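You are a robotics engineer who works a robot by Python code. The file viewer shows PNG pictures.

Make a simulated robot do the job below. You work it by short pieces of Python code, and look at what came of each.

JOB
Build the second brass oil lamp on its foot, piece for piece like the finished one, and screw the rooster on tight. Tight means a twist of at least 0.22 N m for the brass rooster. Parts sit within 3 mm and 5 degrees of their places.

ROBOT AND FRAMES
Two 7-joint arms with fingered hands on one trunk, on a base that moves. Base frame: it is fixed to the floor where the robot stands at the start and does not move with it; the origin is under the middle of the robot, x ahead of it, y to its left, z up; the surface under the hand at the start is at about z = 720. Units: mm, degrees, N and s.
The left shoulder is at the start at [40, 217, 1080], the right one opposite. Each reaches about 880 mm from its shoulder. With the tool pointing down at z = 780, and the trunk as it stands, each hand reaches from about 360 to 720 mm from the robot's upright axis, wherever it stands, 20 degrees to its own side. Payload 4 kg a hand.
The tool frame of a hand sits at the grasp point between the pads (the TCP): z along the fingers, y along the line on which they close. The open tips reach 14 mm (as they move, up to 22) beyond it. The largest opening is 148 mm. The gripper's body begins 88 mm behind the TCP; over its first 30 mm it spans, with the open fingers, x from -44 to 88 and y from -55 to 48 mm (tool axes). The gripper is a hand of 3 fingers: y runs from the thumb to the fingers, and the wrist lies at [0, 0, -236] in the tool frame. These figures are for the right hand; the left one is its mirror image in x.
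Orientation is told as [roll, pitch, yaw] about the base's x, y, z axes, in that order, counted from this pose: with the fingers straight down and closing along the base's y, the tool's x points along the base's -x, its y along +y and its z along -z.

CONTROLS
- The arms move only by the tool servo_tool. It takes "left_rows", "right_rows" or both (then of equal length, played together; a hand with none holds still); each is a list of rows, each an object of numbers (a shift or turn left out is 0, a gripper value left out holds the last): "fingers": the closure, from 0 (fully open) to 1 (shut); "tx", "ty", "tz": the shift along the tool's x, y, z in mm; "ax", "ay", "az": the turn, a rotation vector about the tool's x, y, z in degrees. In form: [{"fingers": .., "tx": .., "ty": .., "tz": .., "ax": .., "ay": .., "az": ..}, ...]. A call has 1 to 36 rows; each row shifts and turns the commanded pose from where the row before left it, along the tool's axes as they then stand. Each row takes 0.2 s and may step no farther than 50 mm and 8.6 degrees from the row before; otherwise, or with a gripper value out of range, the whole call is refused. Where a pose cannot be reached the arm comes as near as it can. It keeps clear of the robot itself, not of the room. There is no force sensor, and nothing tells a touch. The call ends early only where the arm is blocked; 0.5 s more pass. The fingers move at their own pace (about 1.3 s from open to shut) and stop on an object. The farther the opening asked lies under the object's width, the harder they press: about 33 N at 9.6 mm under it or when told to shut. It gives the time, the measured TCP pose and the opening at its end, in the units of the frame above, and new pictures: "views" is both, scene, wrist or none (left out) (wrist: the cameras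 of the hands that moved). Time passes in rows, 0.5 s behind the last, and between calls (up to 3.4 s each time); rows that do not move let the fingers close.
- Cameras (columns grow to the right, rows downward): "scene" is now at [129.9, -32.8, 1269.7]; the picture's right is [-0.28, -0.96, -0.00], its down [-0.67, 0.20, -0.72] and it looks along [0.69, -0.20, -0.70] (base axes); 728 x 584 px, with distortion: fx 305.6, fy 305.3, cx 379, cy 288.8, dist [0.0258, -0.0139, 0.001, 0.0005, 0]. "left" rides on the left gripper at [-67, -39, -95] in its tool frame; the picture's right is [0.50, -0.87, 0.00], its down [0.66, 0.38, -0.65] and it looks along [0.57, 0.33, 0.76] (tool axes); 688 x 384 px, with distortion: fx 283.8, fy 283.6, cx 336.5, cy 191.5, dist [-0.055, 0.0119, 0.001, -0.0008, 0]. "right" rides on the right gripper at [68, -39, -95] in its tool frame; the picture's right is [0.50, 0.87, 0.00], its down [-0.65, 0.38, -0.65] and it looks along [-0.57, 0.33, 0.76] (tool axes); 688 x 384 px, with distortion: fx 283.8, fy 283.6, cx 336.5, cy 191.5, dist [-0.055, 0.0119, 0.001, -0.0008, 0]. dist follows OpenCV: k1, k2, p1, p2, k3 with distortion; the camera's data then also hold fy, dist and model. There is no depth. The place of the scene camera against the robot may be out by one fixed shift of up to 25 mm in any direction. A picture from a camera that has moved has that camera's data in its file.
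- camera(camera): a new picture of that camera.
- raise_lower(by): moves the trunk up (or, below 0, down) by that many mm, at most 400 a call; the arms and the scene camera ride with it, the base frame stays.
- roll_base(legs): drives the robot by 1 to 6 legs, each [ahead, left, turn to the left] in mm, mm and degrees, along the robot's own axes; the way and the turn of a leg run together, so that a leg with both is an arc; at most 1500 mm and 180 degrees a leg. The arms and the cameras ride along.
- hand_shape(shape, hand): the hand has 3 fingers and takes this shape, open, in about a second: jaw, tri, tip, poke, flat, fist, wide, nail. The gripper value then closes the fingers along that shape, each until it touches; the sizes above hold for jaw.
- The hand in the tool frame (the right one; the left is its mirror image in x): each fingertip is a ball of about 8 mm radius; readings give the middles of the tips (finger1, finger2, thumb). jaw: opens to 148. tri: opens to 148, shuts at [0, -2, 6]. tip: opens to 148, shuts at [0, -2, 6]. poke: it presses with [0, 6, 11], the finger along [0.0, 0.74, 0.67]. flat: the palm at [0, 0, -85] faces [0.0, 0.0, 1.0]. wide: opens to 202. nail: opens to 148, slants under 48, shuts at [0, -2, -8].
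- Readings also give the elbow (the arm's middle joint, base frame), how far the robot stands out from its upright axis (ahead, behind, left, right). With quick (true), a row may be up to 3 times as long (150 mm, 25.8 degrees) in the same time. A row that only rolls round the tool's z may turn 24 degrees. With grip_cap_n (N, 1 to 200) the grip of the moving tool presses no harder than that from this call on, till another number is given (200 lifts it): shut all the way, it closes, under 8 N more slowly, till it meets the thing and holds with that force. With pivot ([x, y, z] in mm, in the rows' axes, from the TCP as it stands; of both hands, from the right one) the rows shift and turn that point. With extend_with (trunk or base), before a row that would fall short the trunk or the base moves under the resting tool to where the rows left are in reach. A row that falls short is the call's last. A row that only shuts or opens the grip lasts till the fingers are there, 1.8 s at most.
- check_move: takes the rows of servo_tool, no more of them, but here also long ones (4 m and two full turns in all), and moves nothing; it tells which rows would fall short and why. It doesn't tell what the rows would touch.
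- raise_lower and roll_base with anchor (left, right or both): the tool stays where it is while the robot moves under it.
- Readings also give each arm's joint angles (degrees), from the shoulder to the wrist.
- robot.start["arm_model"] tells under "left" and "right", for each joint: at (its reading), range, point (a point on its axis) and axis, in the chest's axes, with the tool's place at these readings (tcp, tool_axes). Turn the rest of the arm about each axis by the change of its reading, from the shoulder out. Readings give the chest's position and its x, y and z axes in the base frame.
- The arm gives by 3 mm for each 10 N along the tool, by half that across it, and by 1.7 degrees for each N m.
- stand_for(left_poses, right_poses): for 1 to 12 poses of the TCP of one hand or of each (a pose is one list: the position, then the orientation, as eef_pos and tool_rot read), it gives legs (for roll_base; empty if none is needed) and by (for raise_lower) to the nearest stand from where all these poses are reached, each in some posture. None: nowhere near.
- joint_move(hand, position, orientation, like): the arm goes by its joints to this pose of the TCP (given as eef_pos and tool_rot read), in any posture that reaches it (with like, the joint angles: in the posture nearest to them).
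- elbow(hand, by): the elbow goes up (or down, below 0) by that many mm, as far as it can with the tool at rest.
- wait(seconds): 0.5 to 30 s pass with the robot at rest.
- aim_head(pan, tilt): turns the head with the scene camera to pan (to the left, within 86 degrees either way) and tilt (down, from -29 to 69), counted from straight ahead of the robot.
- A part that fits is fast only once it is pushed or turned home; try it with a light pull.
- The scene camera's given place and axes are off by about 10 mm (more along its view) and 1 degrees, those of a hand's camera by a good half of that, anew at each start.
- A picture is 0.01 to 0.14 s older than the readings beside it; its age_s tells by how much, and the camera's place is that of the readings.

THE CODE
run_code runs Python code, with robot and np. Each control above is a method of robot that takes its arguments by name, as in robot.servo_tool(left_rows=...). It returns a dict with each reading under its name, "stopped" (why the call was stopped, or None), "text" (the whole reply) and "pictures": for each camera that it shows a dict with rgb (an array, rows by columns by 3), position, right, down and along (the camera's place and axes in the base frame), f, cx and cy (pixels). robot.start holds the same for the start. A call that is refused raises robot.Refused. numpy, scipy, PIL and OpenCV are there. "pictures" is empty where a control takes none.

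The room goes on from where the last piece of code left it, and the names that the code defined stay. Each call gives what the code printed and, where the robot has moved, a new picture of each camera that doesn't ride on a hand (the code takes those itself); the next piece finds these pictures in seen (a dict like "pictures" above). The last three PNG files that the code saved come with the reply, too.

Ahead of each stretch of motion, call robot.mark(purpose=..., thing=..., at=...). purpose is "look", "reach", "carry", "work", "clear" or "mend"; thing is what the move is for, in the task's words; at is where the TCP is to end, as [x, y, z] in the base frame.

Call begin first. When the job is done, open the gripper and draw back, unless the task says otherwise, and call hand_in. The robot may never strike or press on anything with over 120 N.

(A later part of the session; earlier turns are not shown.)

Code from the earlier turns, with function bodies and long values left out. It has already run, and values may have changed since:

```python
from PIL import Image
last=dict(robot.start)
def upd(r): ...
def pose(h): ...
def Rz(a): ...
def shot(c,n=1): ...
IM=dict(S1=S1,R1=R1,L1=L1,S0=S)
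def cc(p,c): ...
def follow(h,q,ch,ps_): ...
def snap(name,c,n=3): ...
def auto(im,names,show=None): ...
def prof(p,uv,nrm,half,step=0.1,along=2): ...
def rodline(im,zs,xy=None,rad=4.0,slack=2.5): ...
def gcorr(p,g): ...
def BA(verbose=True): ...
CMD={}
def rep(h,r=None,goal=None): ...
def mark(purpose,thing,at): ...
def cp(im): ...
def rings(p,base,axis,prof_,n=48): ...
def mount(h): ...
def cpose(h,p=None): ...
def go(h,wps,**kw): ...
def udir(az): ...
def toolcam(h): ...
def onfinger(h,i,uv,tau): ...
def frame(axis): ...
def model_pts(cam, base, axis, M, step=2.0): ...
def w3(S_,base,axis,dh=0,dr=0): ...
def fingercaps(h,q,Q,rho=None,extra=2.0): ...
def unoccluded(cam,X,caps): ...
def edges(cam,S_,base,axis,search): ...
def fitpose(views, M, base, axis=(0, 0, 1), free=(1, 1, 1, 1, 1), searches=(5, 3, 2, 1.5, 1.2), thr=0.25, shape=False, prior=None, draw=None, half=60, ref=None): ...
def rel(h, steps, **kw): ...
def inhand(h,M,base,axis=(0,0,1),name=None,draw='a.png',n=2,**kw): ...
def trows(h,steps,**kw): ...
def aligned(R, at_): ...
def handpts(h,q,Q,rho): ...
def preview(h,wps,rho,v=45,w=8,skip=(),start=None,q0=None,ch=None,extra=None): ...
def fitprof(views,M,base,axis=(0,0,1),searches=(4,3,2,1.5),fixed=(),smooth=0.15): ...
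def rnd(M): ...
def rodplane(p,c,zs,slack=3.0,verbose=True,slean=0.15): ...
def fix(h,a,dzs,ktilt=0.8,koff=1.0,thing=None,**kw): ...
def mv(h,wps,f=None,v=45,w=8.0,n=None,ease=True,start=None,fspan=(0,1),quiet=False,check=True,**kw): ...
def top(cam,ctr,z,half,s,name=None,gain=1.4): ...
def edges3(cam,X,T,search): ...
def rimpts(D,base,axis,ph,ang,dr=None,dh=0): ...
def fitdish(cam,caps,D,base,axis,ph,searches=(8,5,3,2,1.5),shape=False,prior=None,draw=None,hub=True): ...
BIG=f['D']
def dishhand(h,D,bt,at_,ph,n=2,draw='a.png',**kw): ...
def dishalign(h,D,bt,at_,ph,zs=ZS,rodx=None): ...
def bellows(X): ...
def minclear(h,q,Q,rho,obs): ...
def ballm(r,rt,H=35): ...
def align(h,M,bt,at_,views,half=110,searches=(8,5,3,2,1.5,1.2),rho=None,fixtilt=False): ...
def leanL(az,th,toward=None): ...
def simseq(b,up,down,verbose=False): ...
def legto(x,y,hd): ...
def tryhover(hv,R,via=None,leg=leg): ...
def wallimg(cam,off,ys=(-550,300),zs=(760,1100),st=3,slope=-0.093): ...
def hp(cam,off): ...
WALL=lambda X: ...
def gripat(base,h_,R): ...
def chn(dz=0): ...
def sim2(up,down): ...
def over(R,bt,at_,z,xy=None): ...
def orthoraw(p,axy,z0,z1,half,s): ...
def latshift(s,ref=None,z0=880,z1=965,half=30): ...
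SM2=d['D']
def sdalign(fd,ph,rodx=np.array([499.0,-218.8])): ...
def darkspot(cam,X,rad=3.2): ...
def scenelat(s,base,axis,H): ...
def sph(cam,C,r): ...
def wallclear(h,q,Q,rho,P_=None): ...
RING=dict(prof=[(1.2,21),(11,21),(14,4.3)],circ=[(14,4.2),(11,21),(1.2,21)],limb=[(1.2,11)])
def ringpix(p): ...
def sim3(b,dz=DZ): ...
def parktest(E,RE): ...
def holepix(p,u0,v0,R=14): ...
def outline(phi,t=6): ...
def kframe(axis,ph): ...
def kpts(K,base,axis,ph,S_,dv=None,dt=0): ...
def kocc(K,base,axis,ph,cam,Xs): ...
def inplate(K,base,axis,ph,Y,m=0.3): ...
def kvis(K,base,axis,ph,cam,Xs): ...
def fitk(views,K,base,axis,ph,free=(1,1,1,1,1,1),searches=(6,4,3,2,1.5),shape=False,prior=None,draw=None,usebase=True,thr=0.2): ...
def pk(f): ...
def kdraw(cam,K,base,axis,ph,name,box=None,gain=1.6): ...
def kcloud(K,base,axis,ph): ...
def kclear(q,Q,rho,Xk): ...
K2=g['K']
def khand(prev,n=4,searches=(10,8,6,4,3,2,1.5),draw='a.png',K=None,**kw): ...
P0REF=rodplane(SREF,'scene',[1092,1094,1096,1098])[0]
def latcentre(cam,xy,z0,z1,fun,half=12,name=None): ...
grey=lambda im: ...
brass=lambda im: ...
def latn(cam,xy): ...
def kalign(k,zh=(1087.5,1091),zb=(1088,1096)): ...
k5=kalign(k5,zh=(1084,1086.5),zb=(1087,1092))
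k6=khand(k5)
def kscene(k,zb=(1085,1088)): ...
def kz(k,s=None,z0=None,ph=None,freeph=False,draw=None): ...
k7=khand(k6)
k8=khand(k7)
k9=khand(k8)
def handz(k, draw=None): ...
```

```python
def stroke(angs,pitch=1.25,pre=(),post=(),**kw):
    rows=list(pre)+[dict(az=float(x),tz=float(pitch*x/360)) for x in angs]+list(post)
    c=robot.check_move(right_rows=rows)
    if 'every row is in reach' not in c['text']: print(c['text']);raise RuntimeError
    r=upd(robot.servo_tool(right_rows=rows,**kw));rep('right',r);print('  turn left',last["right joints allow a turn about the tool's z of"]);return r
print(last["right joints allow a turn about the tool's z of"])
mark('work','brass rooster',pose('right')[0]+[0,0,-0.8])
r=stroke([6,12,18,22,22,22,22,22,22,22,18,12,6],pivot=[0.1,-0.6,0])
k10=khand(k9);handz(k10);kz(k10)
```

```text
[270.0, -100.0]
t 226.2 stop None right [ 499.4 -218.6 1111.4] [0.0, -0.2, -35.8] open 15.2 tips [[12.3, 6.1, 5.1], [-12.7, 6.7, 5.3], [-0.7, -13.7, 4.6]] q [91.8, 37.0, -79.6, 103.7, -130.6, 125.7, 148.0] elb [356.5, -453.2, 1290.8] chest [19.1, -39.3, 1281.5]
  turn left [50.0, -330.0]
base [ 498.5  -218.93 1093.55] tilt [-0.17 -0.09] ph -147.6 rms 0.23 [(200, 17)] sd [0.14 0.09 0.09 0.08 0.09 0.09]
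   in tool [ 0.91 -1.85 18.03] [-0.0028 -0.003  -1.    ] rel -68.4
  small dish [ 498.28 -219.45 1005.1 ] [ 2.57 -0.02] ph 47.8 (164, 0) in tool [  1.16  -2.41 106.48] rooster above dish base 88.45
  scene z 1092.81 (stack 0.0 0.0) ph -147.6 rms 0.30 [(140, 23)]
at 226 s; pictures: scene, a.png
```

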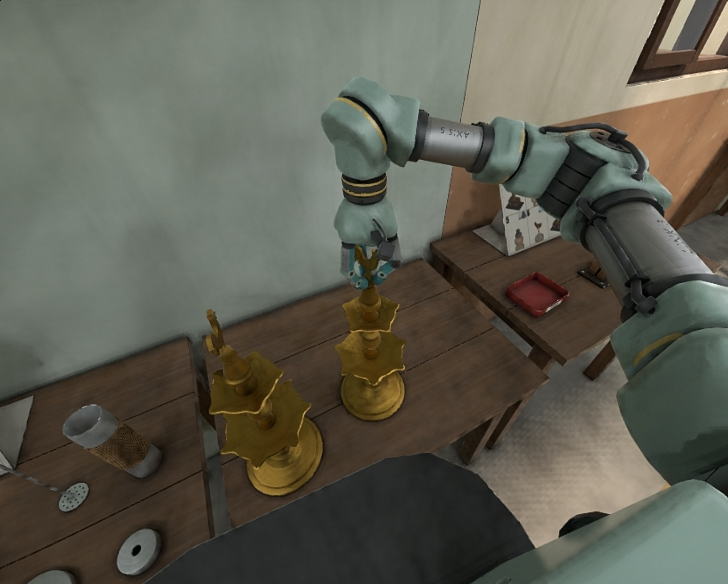

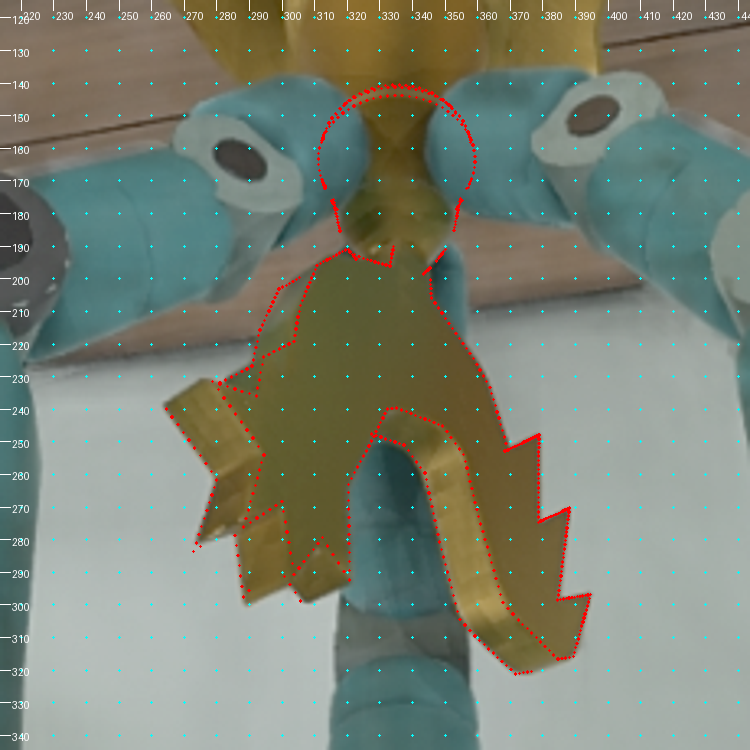

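```python
def khand2(ph,z,**kw):
    q,Q=cpose('right');u=kframe([0,0,1],ph)[0]
    return khand(dict(bt=np.array([0.7,-1.5,q[2]-z]),at=Q.T@[0,0,1],ut=Q.T@u),**kw)
mark('work','brass rooster',pose('right')[0])
back=[-10,-20]+[-24]*11+[-18,-10]
print(sum(back))
rows=[dict(fingers=0.6)]+[dict(az=float(x)) for x in back]
c=robot.check_move(right_rows=rows);print(c['text'][:120])
r=upd(robot.servo_tool(right_rows=rows));CMD['right']=0.6;rep('right',r);print(last["right joints allow a turn about the tool's z of"])
k11=khand2(k10['ph'],1093.3,searches=(14,10,8,6,4,3,2,1.5));handz(k11);kz(k11)
Image.fromarray(k11['p']['rgb']).resize((1376,768),Image.LANCZOS).save('l.png')
```

```text
-322
every row is in reach
right fingertips at the last pose, as now bent (base frame): [[503.0, -206.0, 1105.0], [511.0, -22
t 230.9 stop None right [ 500.6 -220.4 1111.1] [0.1, -0.2, -73.8] open 60.0 tips [[33.1, 18.9, 6.5], [-31.9, 19.2, 4.9], [0.1, -36.7, 6.3]] q [113.6, 35.2, -112.1, 103.7, -101.5, 93.4, -161.7] elb [340.9, -443.4, 1394.3] chest [19.0, -39.1, 1280.8]
[360.0, -10.0]
base [ 497.22 -219.56 1091.97] tilt [ 0.79 -0.84] ph -148.0 rms 0.48 [(199, 64)] sd [0.08 0.06 0.06 0.07 0.09 0.17]
   in tool [ 1.31 -1.96 17.82] [-0.0213  0.011  -0.9997] rel -105.9
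  small dish [ 499.26 -220.93 1001.46] [ 2.08 -0.05] ph 49.7 (149, 0) in tool [ -0.27  -0.54 108.34] rooster above dish base 90.53
  scene z 1092.10 (stack 0.0 -0.2) ph -148.0 rms 0.30 [(176, 73)]
at 231 s; pictures: scene, a.png, l.png
```

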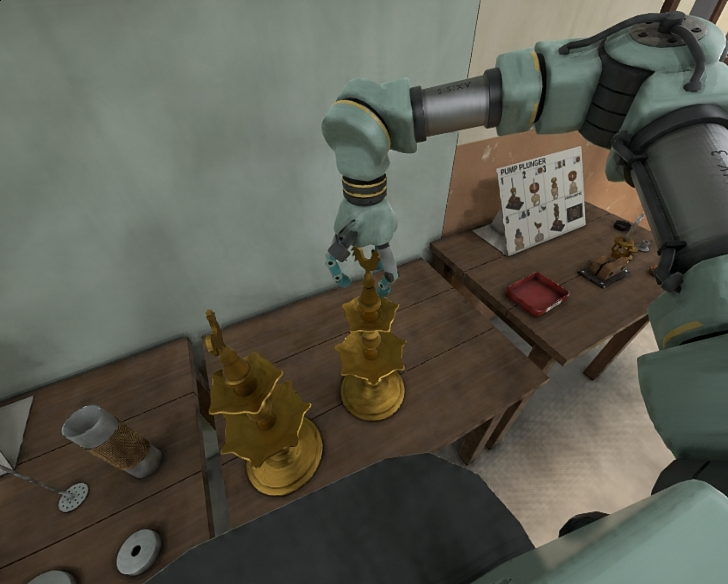

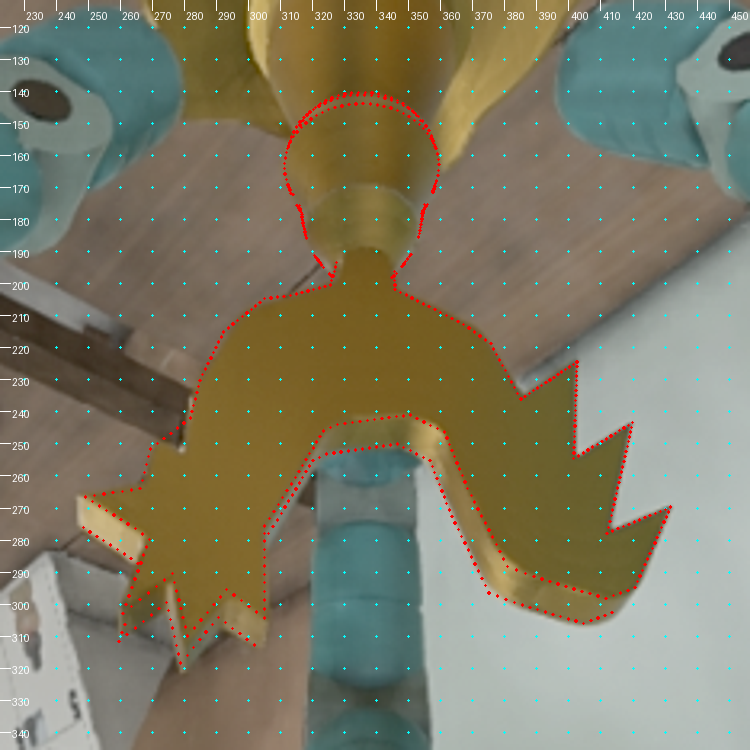

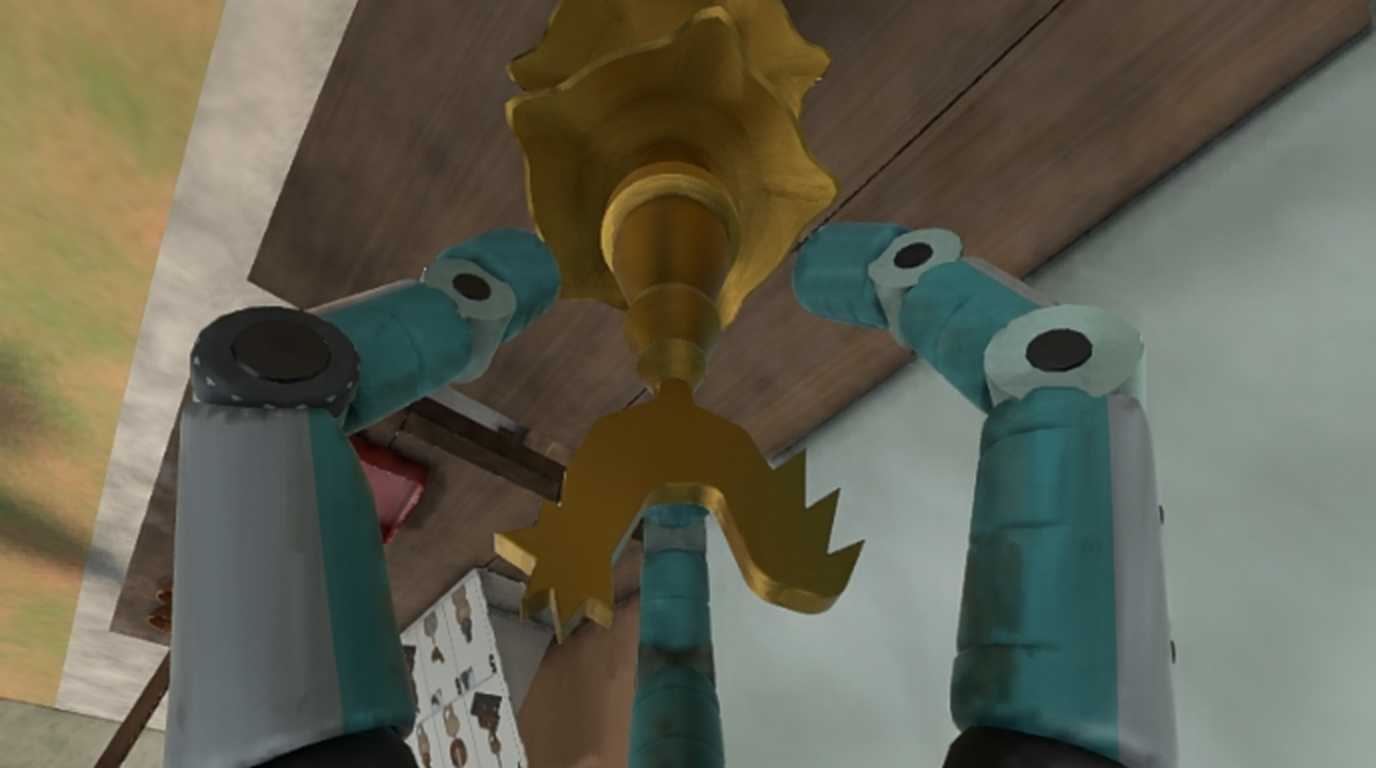

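```python
K2b=K2
g=fitk([(cc(k11['p'],'right'),fingercaps('right',*k11['pose'])),],K2,k11['base'],[0,0,1],k11['ph'],free=(1,1,1,0,0,0),searches=(2,1.5),thr=0.12);pk(g)
fw=[8,18]+[24]*12+[18,8];print(sum(fw))
mark('work','brass rooster',pose('right')[0]+[0,0,-1.2])
r=stroke(fw,pre=[dict(fingers=1.0)],pivot=[0.2,-0.7,0],grip_cap_n=12);CMD['right']=1.0
k12=khand(k11);kz(k12)
```

```text
base [ 497.61 -220.09 1092.14] tilt [0. 0.] ph -148.0 rms 0.53 [(187, 61)] sd [0.06 0.06 0.06]
340
t 236.8 stop None right [ 500.7 -217.1 1109.9] [0.1, -0.1, -54.1] open 17.1 tips [[11.2, 6.8, 4.9], [-12.2, 7.1, 5.2], [-0.5, -15.6, 5.4]] q [90.1, 36.6, -77.5, 103.6, -133.0, 127.9, 164.9] elb [356.4, -455.1, 1284.4] chest [18.0, -40.8, 1280.0]
  turn left [30.0, -350.0]
base [ 498.35 -218.71 1090.54] tilt [ 1.87 -0.78] ph -121.4 rms 0.49 [(202, 16)] sd [0.11 0.09 0.08 0.11 0.12 0.24]
   in tool [-0.74 -2.41 18.74] [-0.0317  0.0176 -0.9993] rel -112.7
  scene z 1091.64 (stack -0.2 -0.2) ph -121.4 rms 0.31 [(123, 24)]
at 237 s; pictures: scene, a.png
```

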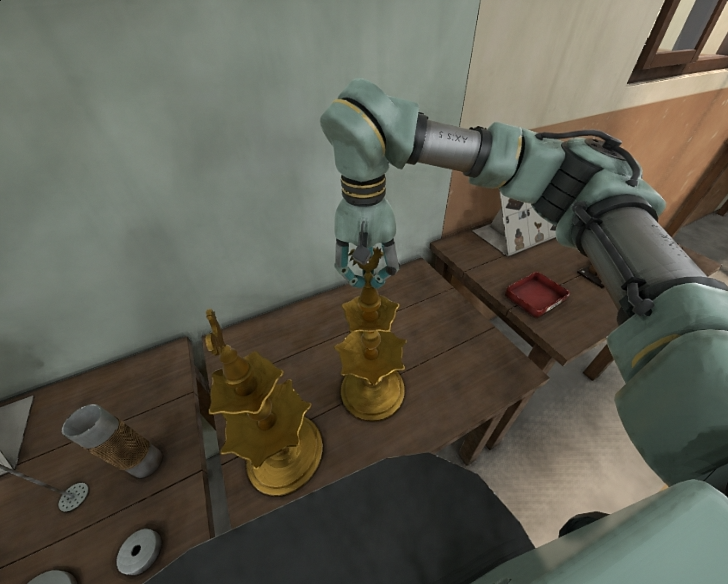

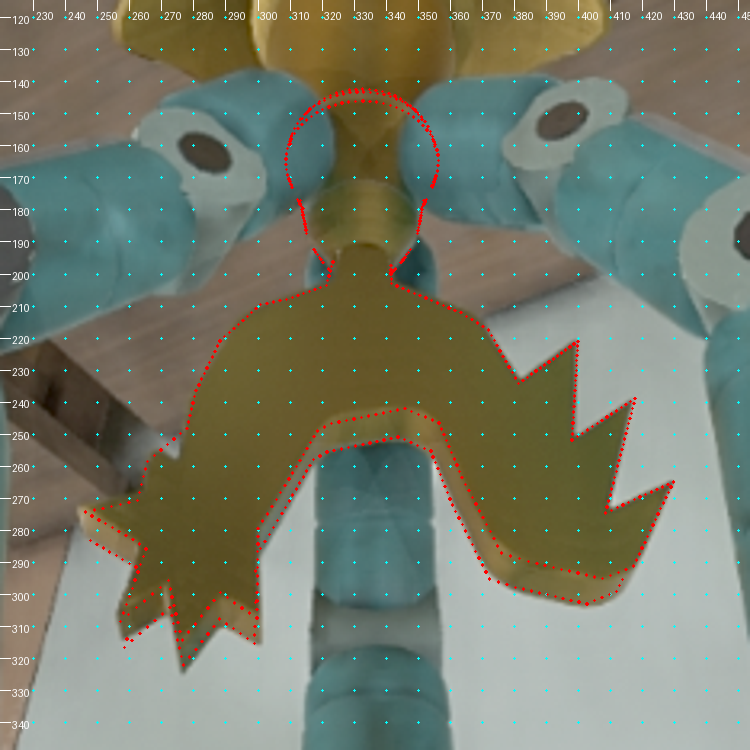

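```python
back=[-10,-20]+[-24]*10+[-20,-10];print(sum(back))
mark('work','brass rooster',pose('right')[0])
rows=[dict(fingers=0.6)]+[dict(az=float(x)) for x in back]
r=upd(robot.servo_tool(right_rows=rows));CMD['right']=0.6;rep('right',r)
k13=khand2(k12['ph'],1091.0,searches=(14,10,8,6,4,3,2,1.5),draw='b.png');kz(k13)
def dishph(k=None):
    s=shot('scene',6);cs=cc(s,'scene');o=[]
    for D,z,p0 in((BIG,875,60),(SM2,1002,48.6)):
        g=fitdish(cs,[],D,np.r_[P0REF[:2],z],[0,0,1],p0,searches=(8,6,4,3,2,1.5),prior=np.array([1,1,1,.3,.3]),hub=False);o.append(round(g['ph'],1))
    print('  dish phases',o);return o
dishph()
k=k13;first=True
for i in range(4):
    r=stroke([10,22,24,20] if first else [12,24,24,16],pre=[dict(fingers=1.0)] if first else [],pivot=[0.2,-0.7,0],grip_cap_n=12);first=False;CMD['right']=1.0
    kn=khand(k,searches=(14,10,8,6,4,3,2,1.5),n=3);sl=k['rel']-kn['rel'];print('slip %.1f'%sl);k=kn
    if abs(sl)>5 or kn['rms']>0.45: break
k14=k;kz(k);dishph()
```

```text
-300
t 241.3 stop None right [ 499.7 -219.3 1109.3] [0.1, 0.1, -114.1] open 59.9 tips [[32.0, 18.8, 6.1], [-31.8, 18.3, 6.3], [-0.1, -36.6, 5.5]] q [112.1, 35.6, -109.8, 103.7, -103.2, 95.5, -121.9] elb [339.6, -449.5, 1387.2] chest [18.4, -41.2, 1280.0]
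base [ 500.14 -219.55 1090.67] tilt [ 0.08 -1.87] ph -117.8 rms 0.46 [(199, 62)] sd [0.06 0.11 0.12 0.06 0.12 0.09]
   in tool [ 0.06 -0.95 18.68] [-0.0291  0.0185 -0.9994] rel -176.2
  scene z 1091.40 (stack -0.2 -0.2) ph -117.8 rms 0.50 [(140, 0)]
  dish phases [np.float64(59.9), np.float64(49.0)]
t 244.7 stop None right [ 499.6 -219.7 1109.8] [0.2, 0.3, 169.7] open 17.4 tips [[13.6, 5.9, 5.1], [-11.1, 8.0, 4.9], [0.7, -15.3, 4.0]] q [108.5, 36.5, -104.4, 103.8, -108.0, 100.6, -46.7] elb [344.1, -453.1, 1368.7] chest [18.5, -39.8, 1280.2]
  turn left [250.0, -120.0]
base [ 500.41 -217.52 1091.17] tilt [-3.25 -2.39] ph 168.9 rms 0.41 [(128, 19)] sd [0.14 0.11 0.18 0.13 0.12 0.12]
   in tool [ 0.26 -1.27 18.34] [-0.0443  0.0533 -0.9976] rel -179.0
slip 2.8
t 245.9 stop None right [ 498.9 -220.1 1108.8] [0.0, 0.2, 93.8] open 17.4 tips [[11.9, 7.6, 5.3], [-12.5, 7.6, 5.2], [0.7, -15.3, 4.0]] q [103.8, 37.2, -97.5, 103.8, -113.8, 107.4, 27.0] elb [346.0, -454.2, 1349.7] chest [18.6, -39.9, 1280.2]
  turn left [170.0, -200.0]
base [ 500.43 -219.58 1090.  ] tilt [-3.25  3.09] ph 91.2 rms 0.37 [(122, 23)] sd [0.1  0.12 0.12 0.11 0.11 0.11]
   in tool [ 0.23 -1.44 18.5 ] [-0.051   0.054  -0.9972] rel -177.1
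slip -1.9
t 247.2 stop None right [ 499.7 -218.2 1108.9] [-0.2, 0.3, 18.0] open 18.0 tips [[11.9, 7.6, 5.3], [-11.2, 5.9, 4.5], [0.1, -15.0, 5.1]] q [97.8, 37.2, -88.8, 103.6, -121.6, 116.0, 99.4] elb [351.2, -456.0, 1320.6] chest [18.3, -39.6, 1280.2]
  turn left [100.0, -270.0]
base [ 498.77 -220.27 1088.07] tilt [2.05 4.03] ph 14.5 rms 0.43 [(134, 13)] sd [0.15 0.13 0.14 0.11 0.15 0.13]
   in tool [-0.11 -1.95 18.9 ] [-0.0519  0.0512 -0.9973] rel -176.4
slip -0.7
t 248.5 stop None right [ 500.  -216.9 1108. ] [-0.1, -0.3, -58.1] open 17.7 tips [[11.8, 7.0, 5.0], [-11.2, 5.9, 4.5], [0.3, -16.6, 5.4]] q [90.5, 36.5, -78.2, 103.4, -132.4, 127.3, 169.3] elb [354.8, -452.7, 1287.4] chest [18.5, -39.6, 1280.2]
  turn left [20.0, -350.0]
base [ 500.2  -219.01 1088.36] tilt [ 3.66 -1.17] ph -65.4 rms 0.36 [(135, 11)] sd [0.13 0.14 0.12 0.13 0.12 0.14]
   in tool [-2.05 -0.97 19.91] [-0.0535  0.0408 -0.9977] rel -172.6
slip -3.8
  scene z 1093.79 (stack -0.2 -0.2) ph -65.4 rms 0.42 [(109, 29)]
  dish phases [np.float64(60.3), np.float64(49.2)]
at 249 s; pictures: scene, b.png, a.png
```

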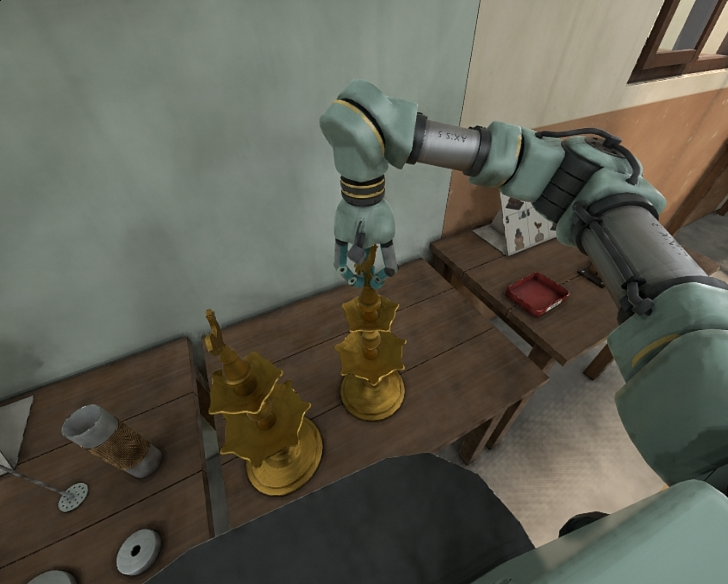

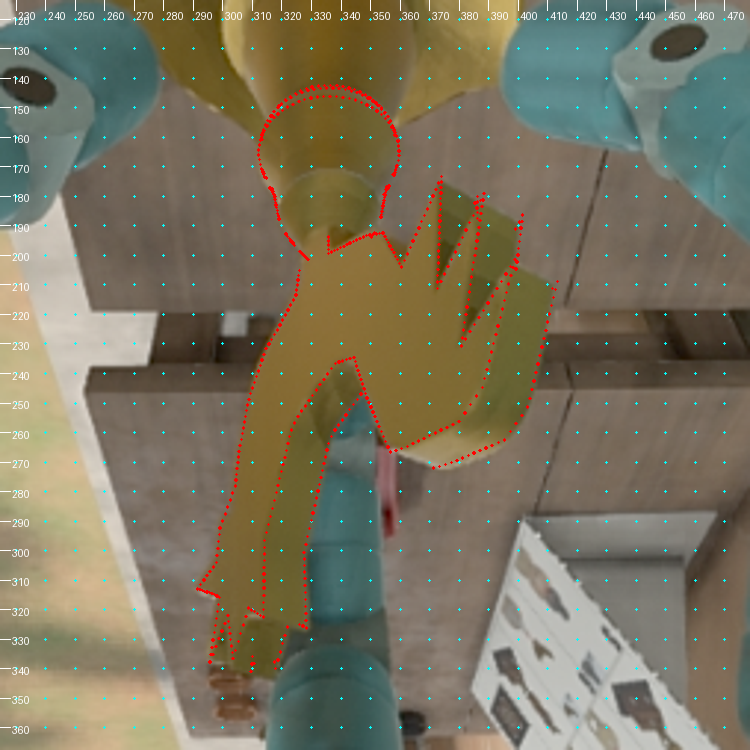

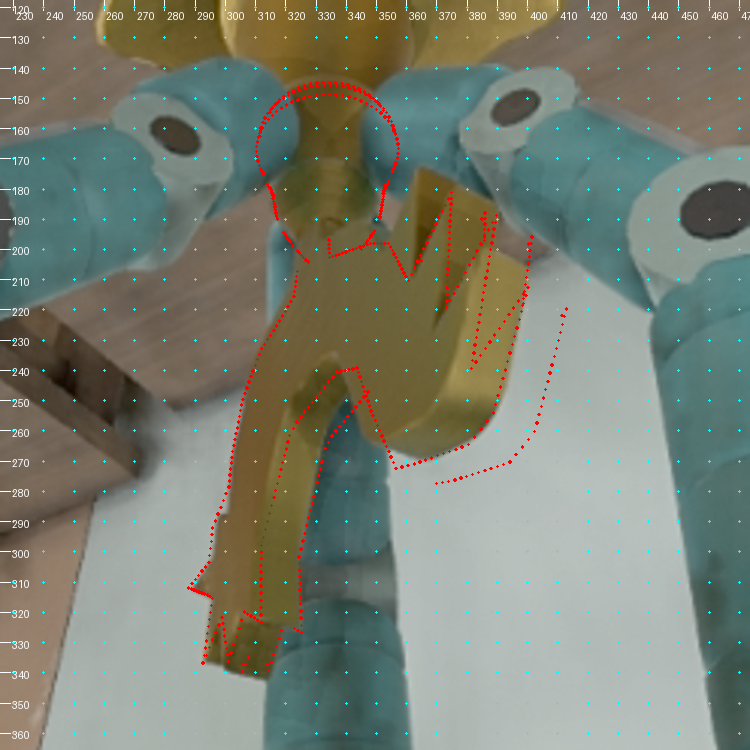

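```python
def kfit_up(p,K,ph,z,rho=None,span=14,name=None,bt=None):
    c=cc(p,'right');q,Q=cpose('right',p);caps=fingercaps('right',q,Q,rho);best=None
    for dp in np.arange(-span,span+.1,4.0 if span else 1):
        b=q+Q@(np.array([0.3,-1.4,q[2]-z]) if bt is None else bt)
        f=fitk([(c,caps)],K,b,[0,0,1],ph+dp,free=(1,1,1,0,0,1),searches=(5,3,2,1.5),thr=0.12)
        sc=f['n'][0][0]/(f['rms']+0.25)
        if best is None or sc>best[0]: best=(sc,f)
    f=best[1];f['bt']=Q.T@(f['base']-q);f['at']=Q.T@f['axis'];f['ut']=Q.T@kframe(f['axis'],f['ph'])[0];f['p']=p;f['pose']=(q,Q);f['rel']=np.degrees(np.arctan2(f['ut'][1],f['ut'][0]));f['caps']=caps;f['cam']=c
    if name: kdraw(c,K,f['base'],f['axis'],f['ph'],name)
    return f
VW=[(IM['R_k2'],22.1,720,28),(k11['p'],-148,1092,37),(k13['p'],-118,1090.7,37),(k10['p'],-147.6,1093.5,15),(k12['p'],-121,1090.6,15)]
Kx=K2
for it in range(5):
    fs_=[kfit_up(p,Kx,ph,z,rho,span=0) for p,ph,z,rho in VW];VW=[(v[0],f['ph'],f['base'][2],v[3]) for v,f in zip(VW,fs_)]
    views=[]
    for f in fs_:
        Rm=Rz(-f['ph']);c=dict(f['cam']);c['position']=Rm@(c['position']-f['base'])
        for kk in('right','down','along'): c[kk]=Rm@np.array(c[kk])
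        views.append((c,[(Rm@(x-f['base']),r_) for x,r_ in f['caps']]))
    g=fitk(views,Kx,[0,0,0],[0,0,1],0,free=(0,0,0,0,0,0),searches=(3,2),thr=0.12,shape=True);Kx=g['K']
    print(it,round(g['rms'],3),round(Kx['t'],2),[(round(f['ph'],1),round(f['rms'],2),round(f['bt'][2],2)) for f in fs_])
K3=Kx
k14=kfit_up(shot('right',4),K3,-58,1089.5,name='a.png');pk(k14);print(k14['bt'],k14['rel'])
k13b=kfit_up(k13['p'],K3,-118,1090.7,37,span=0,name='b.png');print(k13b['bt'],k13b['rel'])
```

```text
0 0.303 5.38 [(np.float64(22.1), 0.11, np.float64(16.99)), (np.float64(-147.7), 0.53, np.float64(17.67)), (np.float64(-118.0), 0.43, np.float64(18.27)), (np.float64(-147.6), 0.23, np.float64(17.9)), (np.float64(-121.3), 0.5, np.float64(18.71))]
1 0.294 5.4 [(np.float64(22.4), 0.23, np.float64(17.25)), (np.float64(-147.4), 0.31, np.float64(17.72)), (np.float64(-118.2), 0.45, np.float64(18.68)), (np.float64(-147.3), 0.31, np.float64(18.2)), (np.float64(-121.2), 0.29, np.float64(18.64))]
2 0.278 5.4 [(np.float64(22.6), 0.25, np.float64(17.45)), (np.float64(-147.1), 0.3, np.float64(17.74)), (np.float64(-118.2), 0.45, np.float64(18.65)), (np.float64(-147.1), 0.29, np.float64(18.37)), (np.float64(-120.9), 0.27, np.float64(18.61))]
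3 0.264 5.41 [(np.float64(22.8), 0.23, np.float64(17.6)), (np.float64(-146.8), 0.26, np.float64(17.78)), (np.float64(-118.1), 0.42, np.float64(18.61)), (np.float64(-146.9), 0.29, np.float64(18.46)), (np.float64(-120.6), 0.28, np.float64(18.6))]
4 0.269 5.42 [(np.float64(22.9), 0.21, np.float64(17.72)), (np.float64(-146.6), 0.26, np.float64(17.78)), (np.float64(-118.1), 0.4, np.float64(18.52)), (np.float64(-146.8), 0.29, np.float64(18.55)), (np.float64(-120.3), 0.25, np.float64(18.57))]
base [ 498.   -218.4  1091.06] tilt [0. 0.] ph -57.9 rms 0.32 [(185, 17)] sd [0.16 0.09 0.15 0.09]
[-0.37638627 -2.52909945 17.217912  ] 179.77576475045308
[-0.73498368 -0.52596038 18.46531794] -175.91584361090653
at 249 s; pictures: a.png, b.png
```

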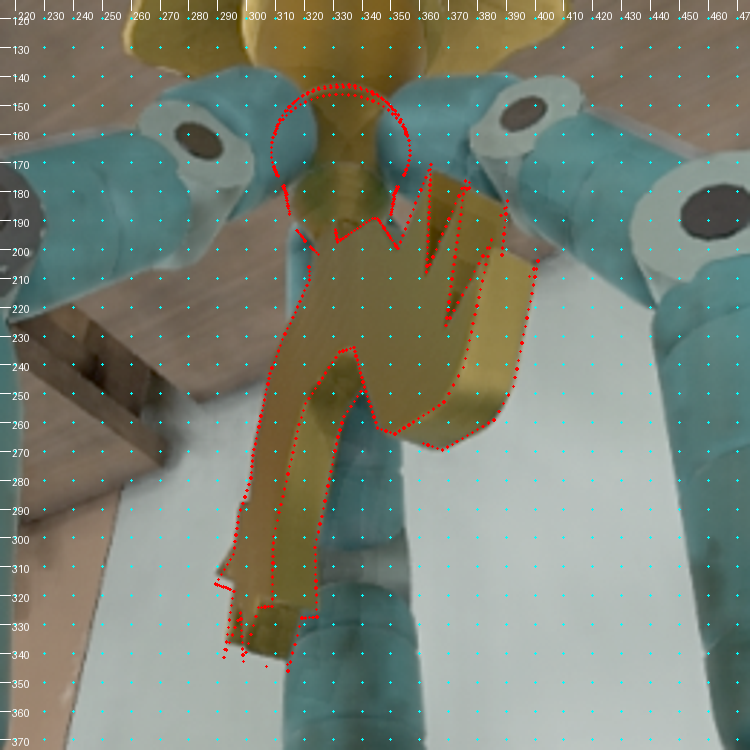

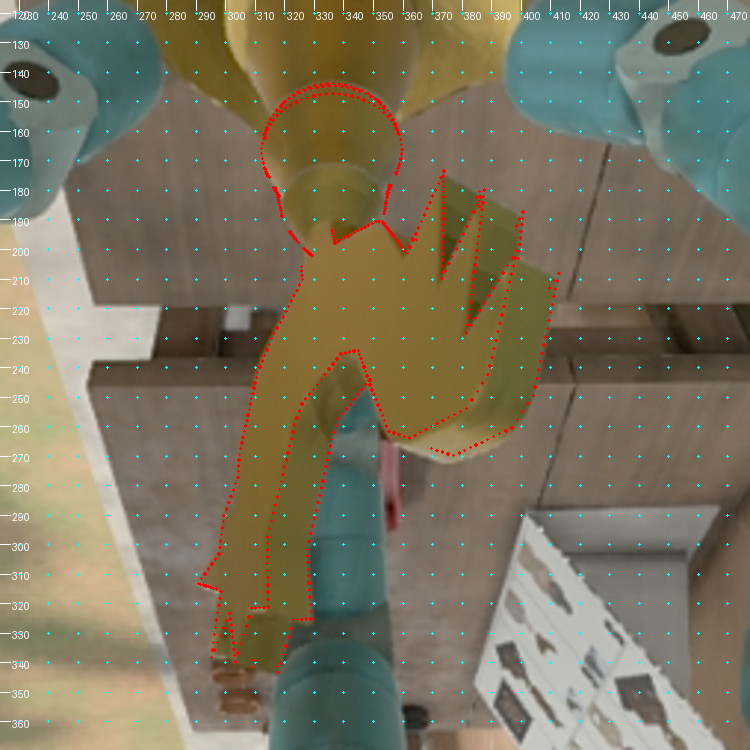

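```python
back=[-10,-20]+[-24]*8+[-16,-8];print(sum(back))
mark('work','brass rooster',pose('right')[0])
rows=[dict(fingers=0.6)]+[dict(az=float(x)) for x in back]
r=upd(robot.servo_tool(right_rows=rows));CMD['right']=0.6;rep('right',r)
k15=kfit_up(shot('right',4),K3,k14['ph'],1090,span=4,name='b.png');pk(k15);print(k15['bt'].round(2),round(k15['rel'],1))
k=k15;first=True;hist=[]
for i in range(4):
    r=stroke([14,24,16,8],pre=[dict(fingers=1.0)] if first else [],pivot=[0.2,-0.7,0],grip_cap_n=12);first=False;CMD['right']=1.0
    kn=kfit_up(shot('right',3),K3,k['ph']-62+8,1089.7,span=12,name='a.png');sl=(k['rel']-kn['rel']+180)%360-180;print('   ph %.1f slip %.1f rms %.2f'%(kn['ph'],sl,kn['rms']),kn['n'],kn['bt'].round(2));k=kn;hist.append(kn)
    if abs(sl)>4.5 or kn['rms']>0.42: break
k16=k;dishph()
```

```text
-246
t 252.7 stop None right [ 500.8 -219.1 1108.5] [0.1, -0.1, -172.1] open 59.8 tips [[32.0, 18.9, 5.5], [-32.8, 19.1, 6.4], [0.2, -37.3, 4.9]] q [109.6, 36.1, -106.3, 103.8, -106.2, 98.6, -64.4] elb [344.7, -449.8, 1374.5] chest [18.9, -39.4, 1280.2]
base [ 498.66 -219.06 1088.98] tilt [0. 0.] ph -56.8 rms 0.40 [(209, 62)] sd [0.05 0.04 0.05 0.13]
[-1.38  1.12 18.  ] 64.7
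t 255.8 stop None right [ 501.2 -219.4 1108.4] [0.0, 0.4, 125.8] open 14.4 tips [[13.6, 5.5, 6.2], [-12.9, 8.4, 5.3], [0.3, -14.2, 4.8]] q [106.2, 36.7, -101.2, 103.7, -110.8, 103.6, -3.6] elb [348.0, -453.3, 1360.2] chest [18.7, -39.9, 1280.2]
  turn left [210.0, -170.0]
   ph -107.5 slip 11.4 rms 0.38 [(197, 20)] [-0.63  0.92 17.92]
  dish phases [np.float64(59.7), np.float64(49.0)]
at 256 s; pictures: scene, b.png, a.png
```

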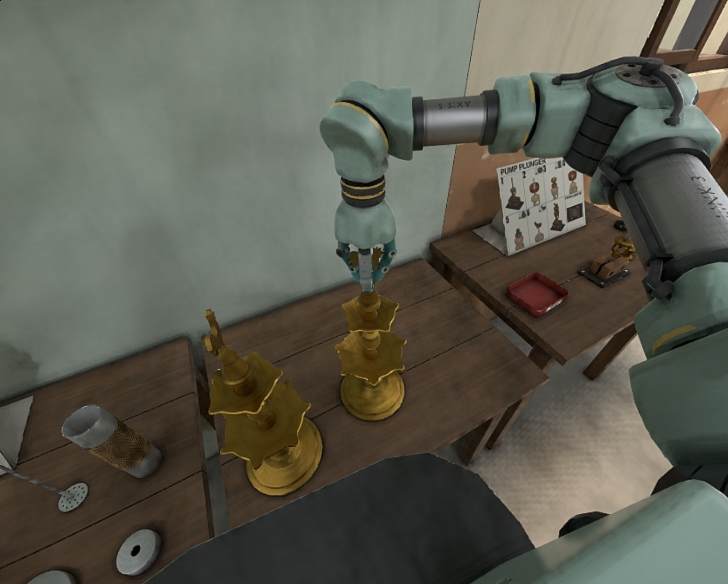

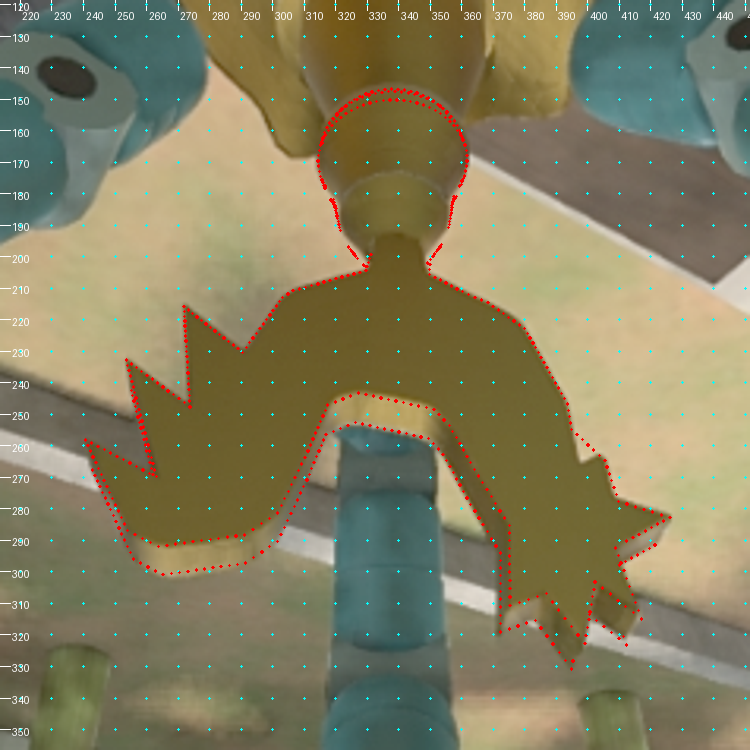

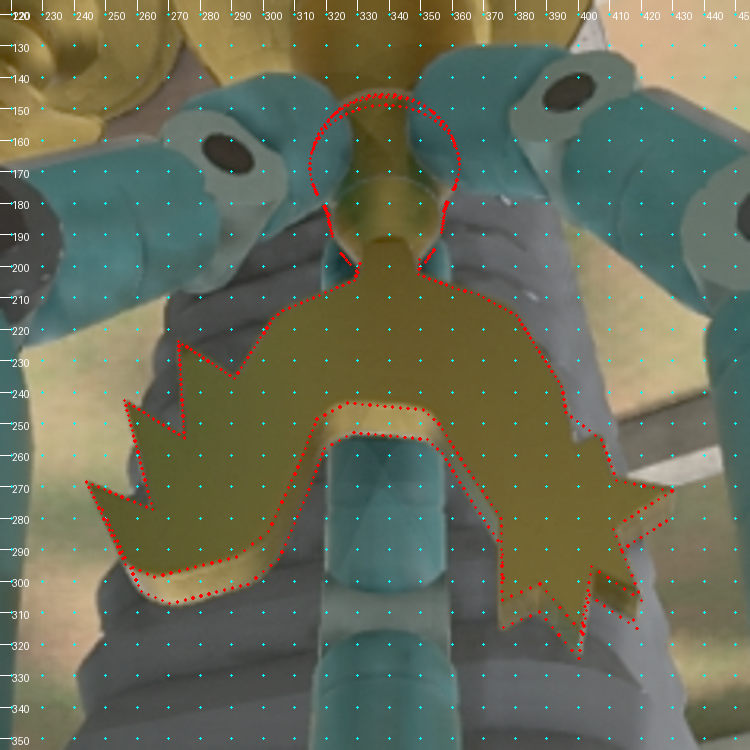

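```python
YC=126.2-0.3   # commanded yaw plus the free-running offset of the readings
def yawof(Q): return np.degrees(np.arctan2(-Q[1,0],-Q[0,0]))
def give(p=None):
    y1=last['right_tool_rot'][2];y2=yawof(cpose('right',p)[1]);w=lambda x:(x+180)%360-180
    print('   yaw cmd %.2f read %.2f cam %.2f -> give %.2f / %.2f deg'%(YC,y1,y2,w(y1-YC),w(y2-YC)));return (w(y1-YC)+w(y2-YC))/2
print([round(yawof(k_['pose'][1]),2) for k_ in(k9,k10,k11,k12,k13,k14,k15,k16)],'cmd',[-169.8,-35.8,-73.8,-53.8,-113.8,-57.8,-171.8,126.2])
give()
mark('work','brass rooster',pose('right')[0])
r=trows('right',[((0,0,0),1.0)],grip_cap_n=200)
k=kfit_up(shot('right',3),K3,k16['ph'],1089.5,span=4);print('   ph %.1f rel %.1f'%(k['ph'],k['rel']),k['bt'].round(2));give(k['p'])
r=stroke([4,4],pivot=[-0.2,0,0]);YC-=8
k17=kfit_up(shot('right',3),K3,k['ph']-4,1089.5,span=8,name='a.png');print('   ph %.1f rel %.1f'%(k17['ph'],k17['rel']),k17['bt'].round(2),round(k17['rms'],2));give(k17['p']);dishph()
```

```text
[np.float64(-169.83), np.float64(-35.97), np.float64(-73.92), np.float64(-54.01), np.float64(-114.02), np.float64(-58.14), np.float64(-172.05), np.float64(125.84)] cmd [-169.8, -35.8, -73.8, -53.8, -113.8, -57.8, -171.8, 126.2]
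   yaw cmd 125.90 read 125.80 cam 125.84 -> give -0.10 / -0.06 deg
t 256.6 stop None right [ 502.2 -218.6 1107.9] [-0.1, 0.4, 125.9] open 14.2 tips [[12.8, 6.2, 6.9], [-11.8, 7.5, 5.0], [0.2, -10.7, 3.9]] q [106.2, 36.6, -101.2, 103.7, -110.8, 103.6, -3.6] elb [348.0, -453.3, 1360.2] chest [18.8, -39.7, 1280.2]
   ph -109.0 rel 54.8 [-0.86  1.43 18.56]
   yaw cmd 125.90 read 125.90 cam 125.82 -> give 0.00 / -0.08 deg
t 257.4 stop None right [ 502.4 -219.  1108. ] [0.0, 0.4, 118.0] open 14.1 tips [[12.8, 6.2, 6.9], [-11.8, 7.5, 5.0], [0.2, -10.7, 3.9]] q [105.8, 36.8, -100.5, 103.6, -111.4, 104.3, 3.9] elb [347.6, -454.3, 1356.4] chest [18.8, -39.4, 1280.2]
  turn left [200.0, -170.0]
   ph -116.8 rel 54.8 [-1.07  1.38 18.64] 0.34
   yaw cmd 117.90 read 118.00 cam 118.00 -> give 0.10 / 0.10 deg
  dish phases [np.float64(59.6), np.float64(48.3)]
at 257 s; pictures: scene, a.png
```

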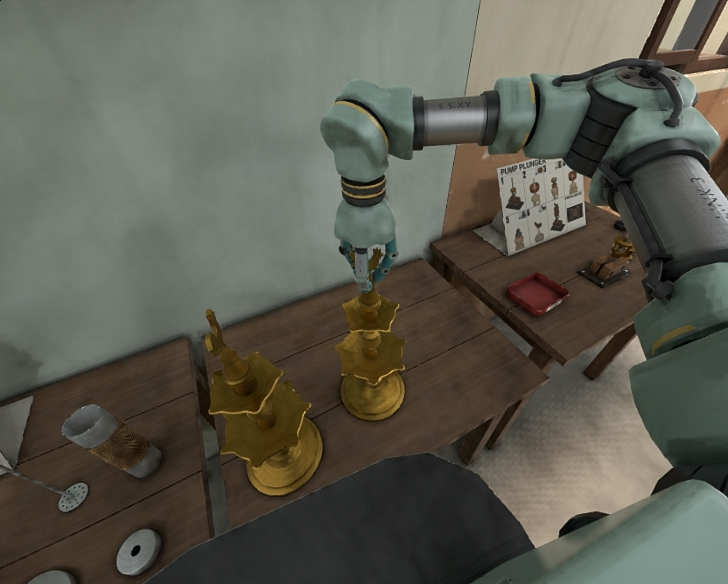

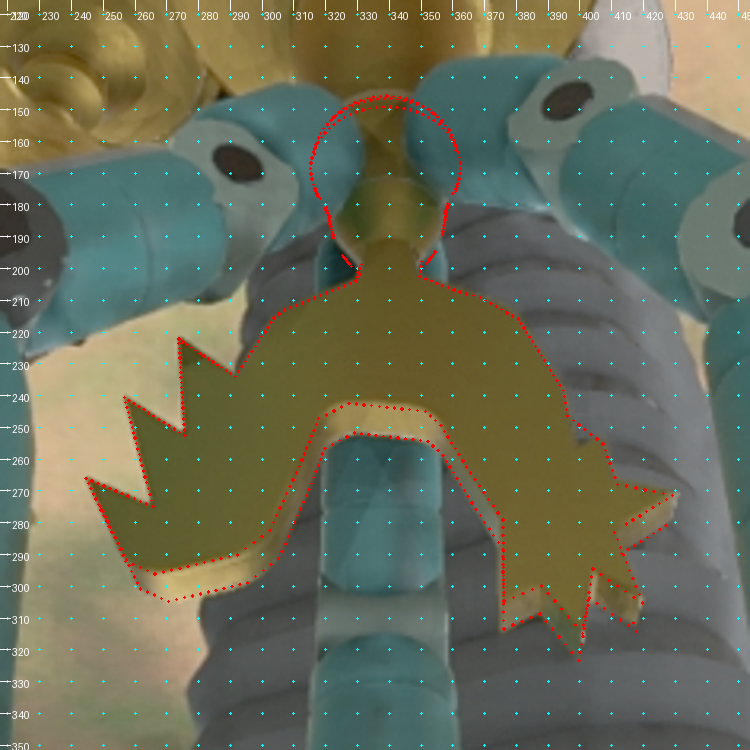

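```python
s=shot('scene',8);print(latshift(s,z0=700,z1=800,half=80),latshift(s,z0=850,z1=935,half=60),latshift(s,z0=975,z1=1030,half=60))
print('rooster by cam',k17['base'].round(2),'by reading',(pose('right')[0]+pose('right')[1]@k17['bt']).round(2))
for k_ in(k13b,k14,k15,k16,k17): print(k_['base'].round(1),k_['pose'][0].round(1),k_['bt'].round(1))
d=handz(k17,'b.png')
c=cc(k17['p'],'right');fr_=fitpose([(c,k17['caps']+[(np.r_[499,-219,z],r_) for z,r_ in((1062,17),(1075,15),(1090,14))])],RING,np.r_[k17['base'][:2],1040.3],free=(1,1,1,0,0),prior=np.array([2,2,2,1,1]),searches=(5,4,3,2,1.5),draw='c.png',half=90);print(fr_['base'].round(2),fr_['n'])
```

```text
(np.float64(0.2), np.float64(-0.4), np.float32(0.9218649)) (np.float64(0.0), np.float64(-0.2), np.float32(0.9755312)) (np.float64(0.2), np.float64(-0.2), np.float32(0.9450792))
rooster by cam [ 499.53 -217.64 1088.22] by reading [ 500.74 -218.81 1089.36]
[ 500.2 -220.5 1090.9] [ 500.9 -220.  1109.3] [-0.7 -0.5 18.5]
[ 498.  -218.4 1091.1] [ 500.  -216.7 1108.3] [-0.4 -2.5 17.2]
[ 498.7 -219.1 1089. ] [ 499.8 -217.8 1107. ] [-1.4  1.1 18. ]
[ 498.3 -217.7 1089.8] [ 499.4 -217.6 1107.7] [-0.6  0.9 17.9]
[ 499.5 -217.6 1088.2] [ 501.2 -217.8 1106.9] [-1.1  1.4 18.6]
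  small dish [ 500.03 -219.07 1002.65] [-0.01 -0.14] ph 48.2 (134, 0) in tool [ -0.33   1.69 104.22] rooster above dish base 85.59
[ 500.6  -218.58 1040.57] [81]
at 257 s; pictures: b.png, c.png
```

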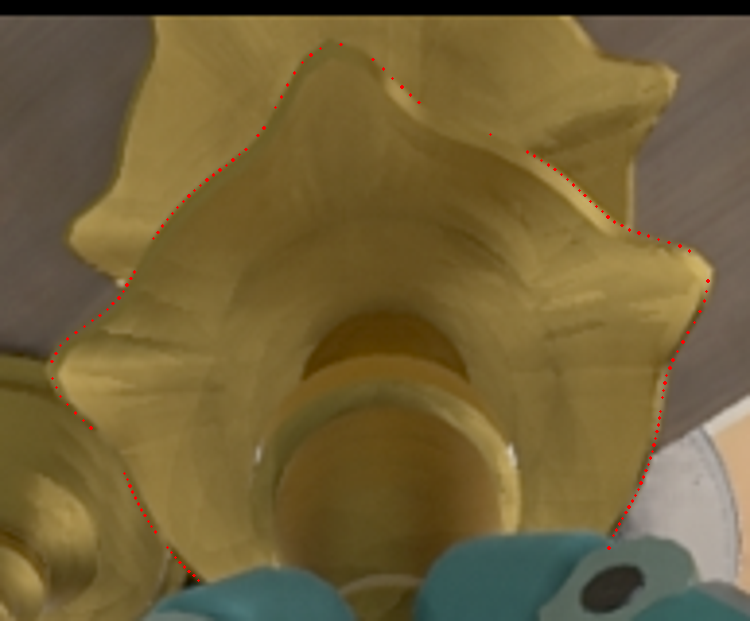

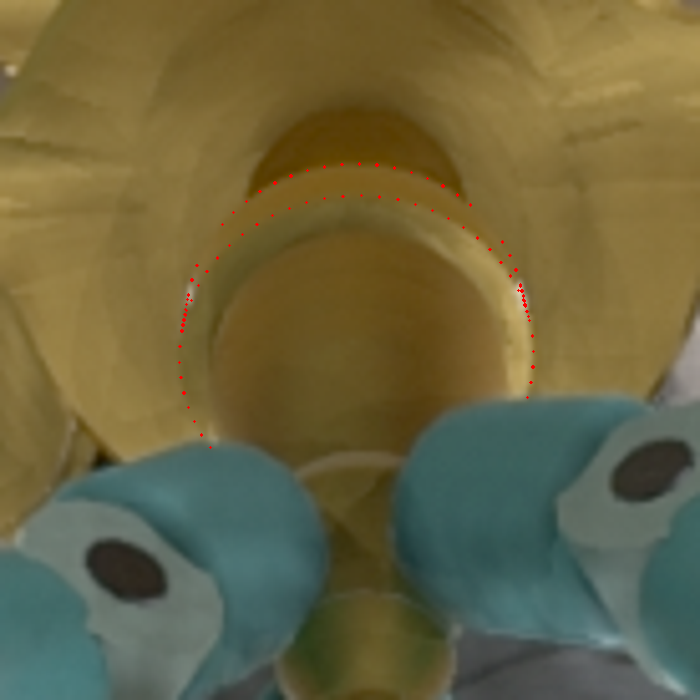

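```python
k=k17;first=True;log=[]
for i in range(5):
    rows=[dict(az=6.,tz=0.02,tx=-0.4 if first else 0.,ty=0.6 if first else 0.),dict(az=6.,tz=0.02,tx=-0.4 if first else 0.,ty=0.6 if first else 0.)];first=False
    r=upd(robot.servo_tool(right_rows=rows));YC-=12;rep('right',r)
    kn=kfit_up(shot('right',3),K3,k['ph']-7,1089.3,span=8,name='a.png');sl=(k['rel']-kn['rel']+180)%360-180;print('   ph %.1f rel %.1f slip %.1f'%(kn['ph'],kn['rel'],sl),kn['bt'].round(2),round(kn['rms'],2));gv=give(kn['p']);dp=dishph();k=kn;log.append((gv,sl,kn))
    if gv>0.55 or abs(sl)>5 or abs(dp[0]-60)>1.5 or abs(dp[1]-48.7)>2 or r['stopped']: break
k18=k
```

```text
t 258.3 stop None right [ 500.6 -218.7 1109. ] [-0.3, 0.4, 105.7] open 14.1 tips [[12.8, 6.2, 6.9], [-11.8, 7.5, 5.0], [0.0, -12.0, 3.8]] q [105.0, 37.0, -99.2, 104.2, -112.6, 105.4, 16.2] elb [344.3, -456.5, 1356.0] chest [20.0, -39.7, 1279.6]
   ph -129.9 rel 55.6 slip -0.8 [-1.01  1.07 18.83] 0.36
   yaw cmd 105.90 read 105.70 cam 105.68 -> give -0.20 / -0.22 deg
  dish phases [np.float64(60.0), np.float64(49.8)]
t 259.1 stop None right [ 500.5 -219.  1108.9] [-0.4, 0.2, 93.6] open 14.1 tips [[11.9, 5.3, 5.0], [-11.8, 6.3, 4.8], [0.0, -12.0, 3.8]] q [104.1, 37.1, -98.0, 104.0, -113.6, 106.7, 27.8] elb [348.4, -453.4, 1346.6] chest [19.6, -40.0, 1279.6]
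   ph -143.5 rel 57.0 slip -1.4 [-0.84  0.69 18.79] 0.33
   yaw cmd 93.90 read 93.60 cam 93.57 -> give -0.30 / -0.33 deg
  dish phases [np.float64(60.4), np.float64(48.6)]
t 259.9 stop None right [ 500.2 -218.8 1108.7] [-0.5, 0.2, 81.9] open 14.2 tips [[12.2, 6.4, 5.7], [-12.6, 6.4, 4.4], [0.0, -12.0, 3.8]] q [103.3, 37.3, -96.8, 104.2, -114.8, 107.8, 39.2] elb [348.2, -457.9, 1346.0] chest [19.5, -40.1, 1279.6]
   ph -156.4 rel 58.3 slip -1.3 [-1.47  0.98 19.08] 0.33
   yaw cmd 81.90 read 81.90 cam 81.90 -> give 0.00 / 0.00 deg
  dish phases [np.float64(60.4), np.float64(48.7)]
t 260.9 stop None right [ 500.  -219.2 1108.8] [-0.3, 0.0, 69.5] open 14.2 tips [[11.4, 5.6, 4.6], [-13.2, 4.8, 6.2], [0.0, -12.0, 3.8]] q [102.3, 37.4, -95.3, 103.9, -115.7, 109.1, 50.8] elb [347.6, -455.6, 1342.3] chest [19.1, -42.2, 1281.5]
   ph -172.6 rel 62.1 slip -3.7 [-1.89  0.86 19.32] 0.3
   yaw cmd 69.90 read 69.50 cam 69.43 -> give -0.40 / -0.47 deg
  dish phases [np.float64(59.4), np.float64(49.2)]
t 261.9 stop None right [ 499.8 -219.2 1108.9] [-0.2, 0.2, 57.4] open 14.1 tips [[11.4, 5.6, 4.6], [-13.2, 4.8, 6.2], [0.0, -12.0, 3.8]] q [101.5, 37.3, -94.1, 103.7, -116.8, 110.7, 62.1] elb [352.4, -454.9, 1336.4] chest [19.2, -42.1, 1281.5]
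   ph -184.0 rel 61.4 slip 0.6 [-1.69  0.74 19.39] 0.32
   yaw cmd 57.90 read 57.40 cam 57.43 -> give -0.50 / -0.47 deg
  dish phases [np.float64(60.3), np.float64(48.7)]
at 262 s; pictures: scene, a.png
```

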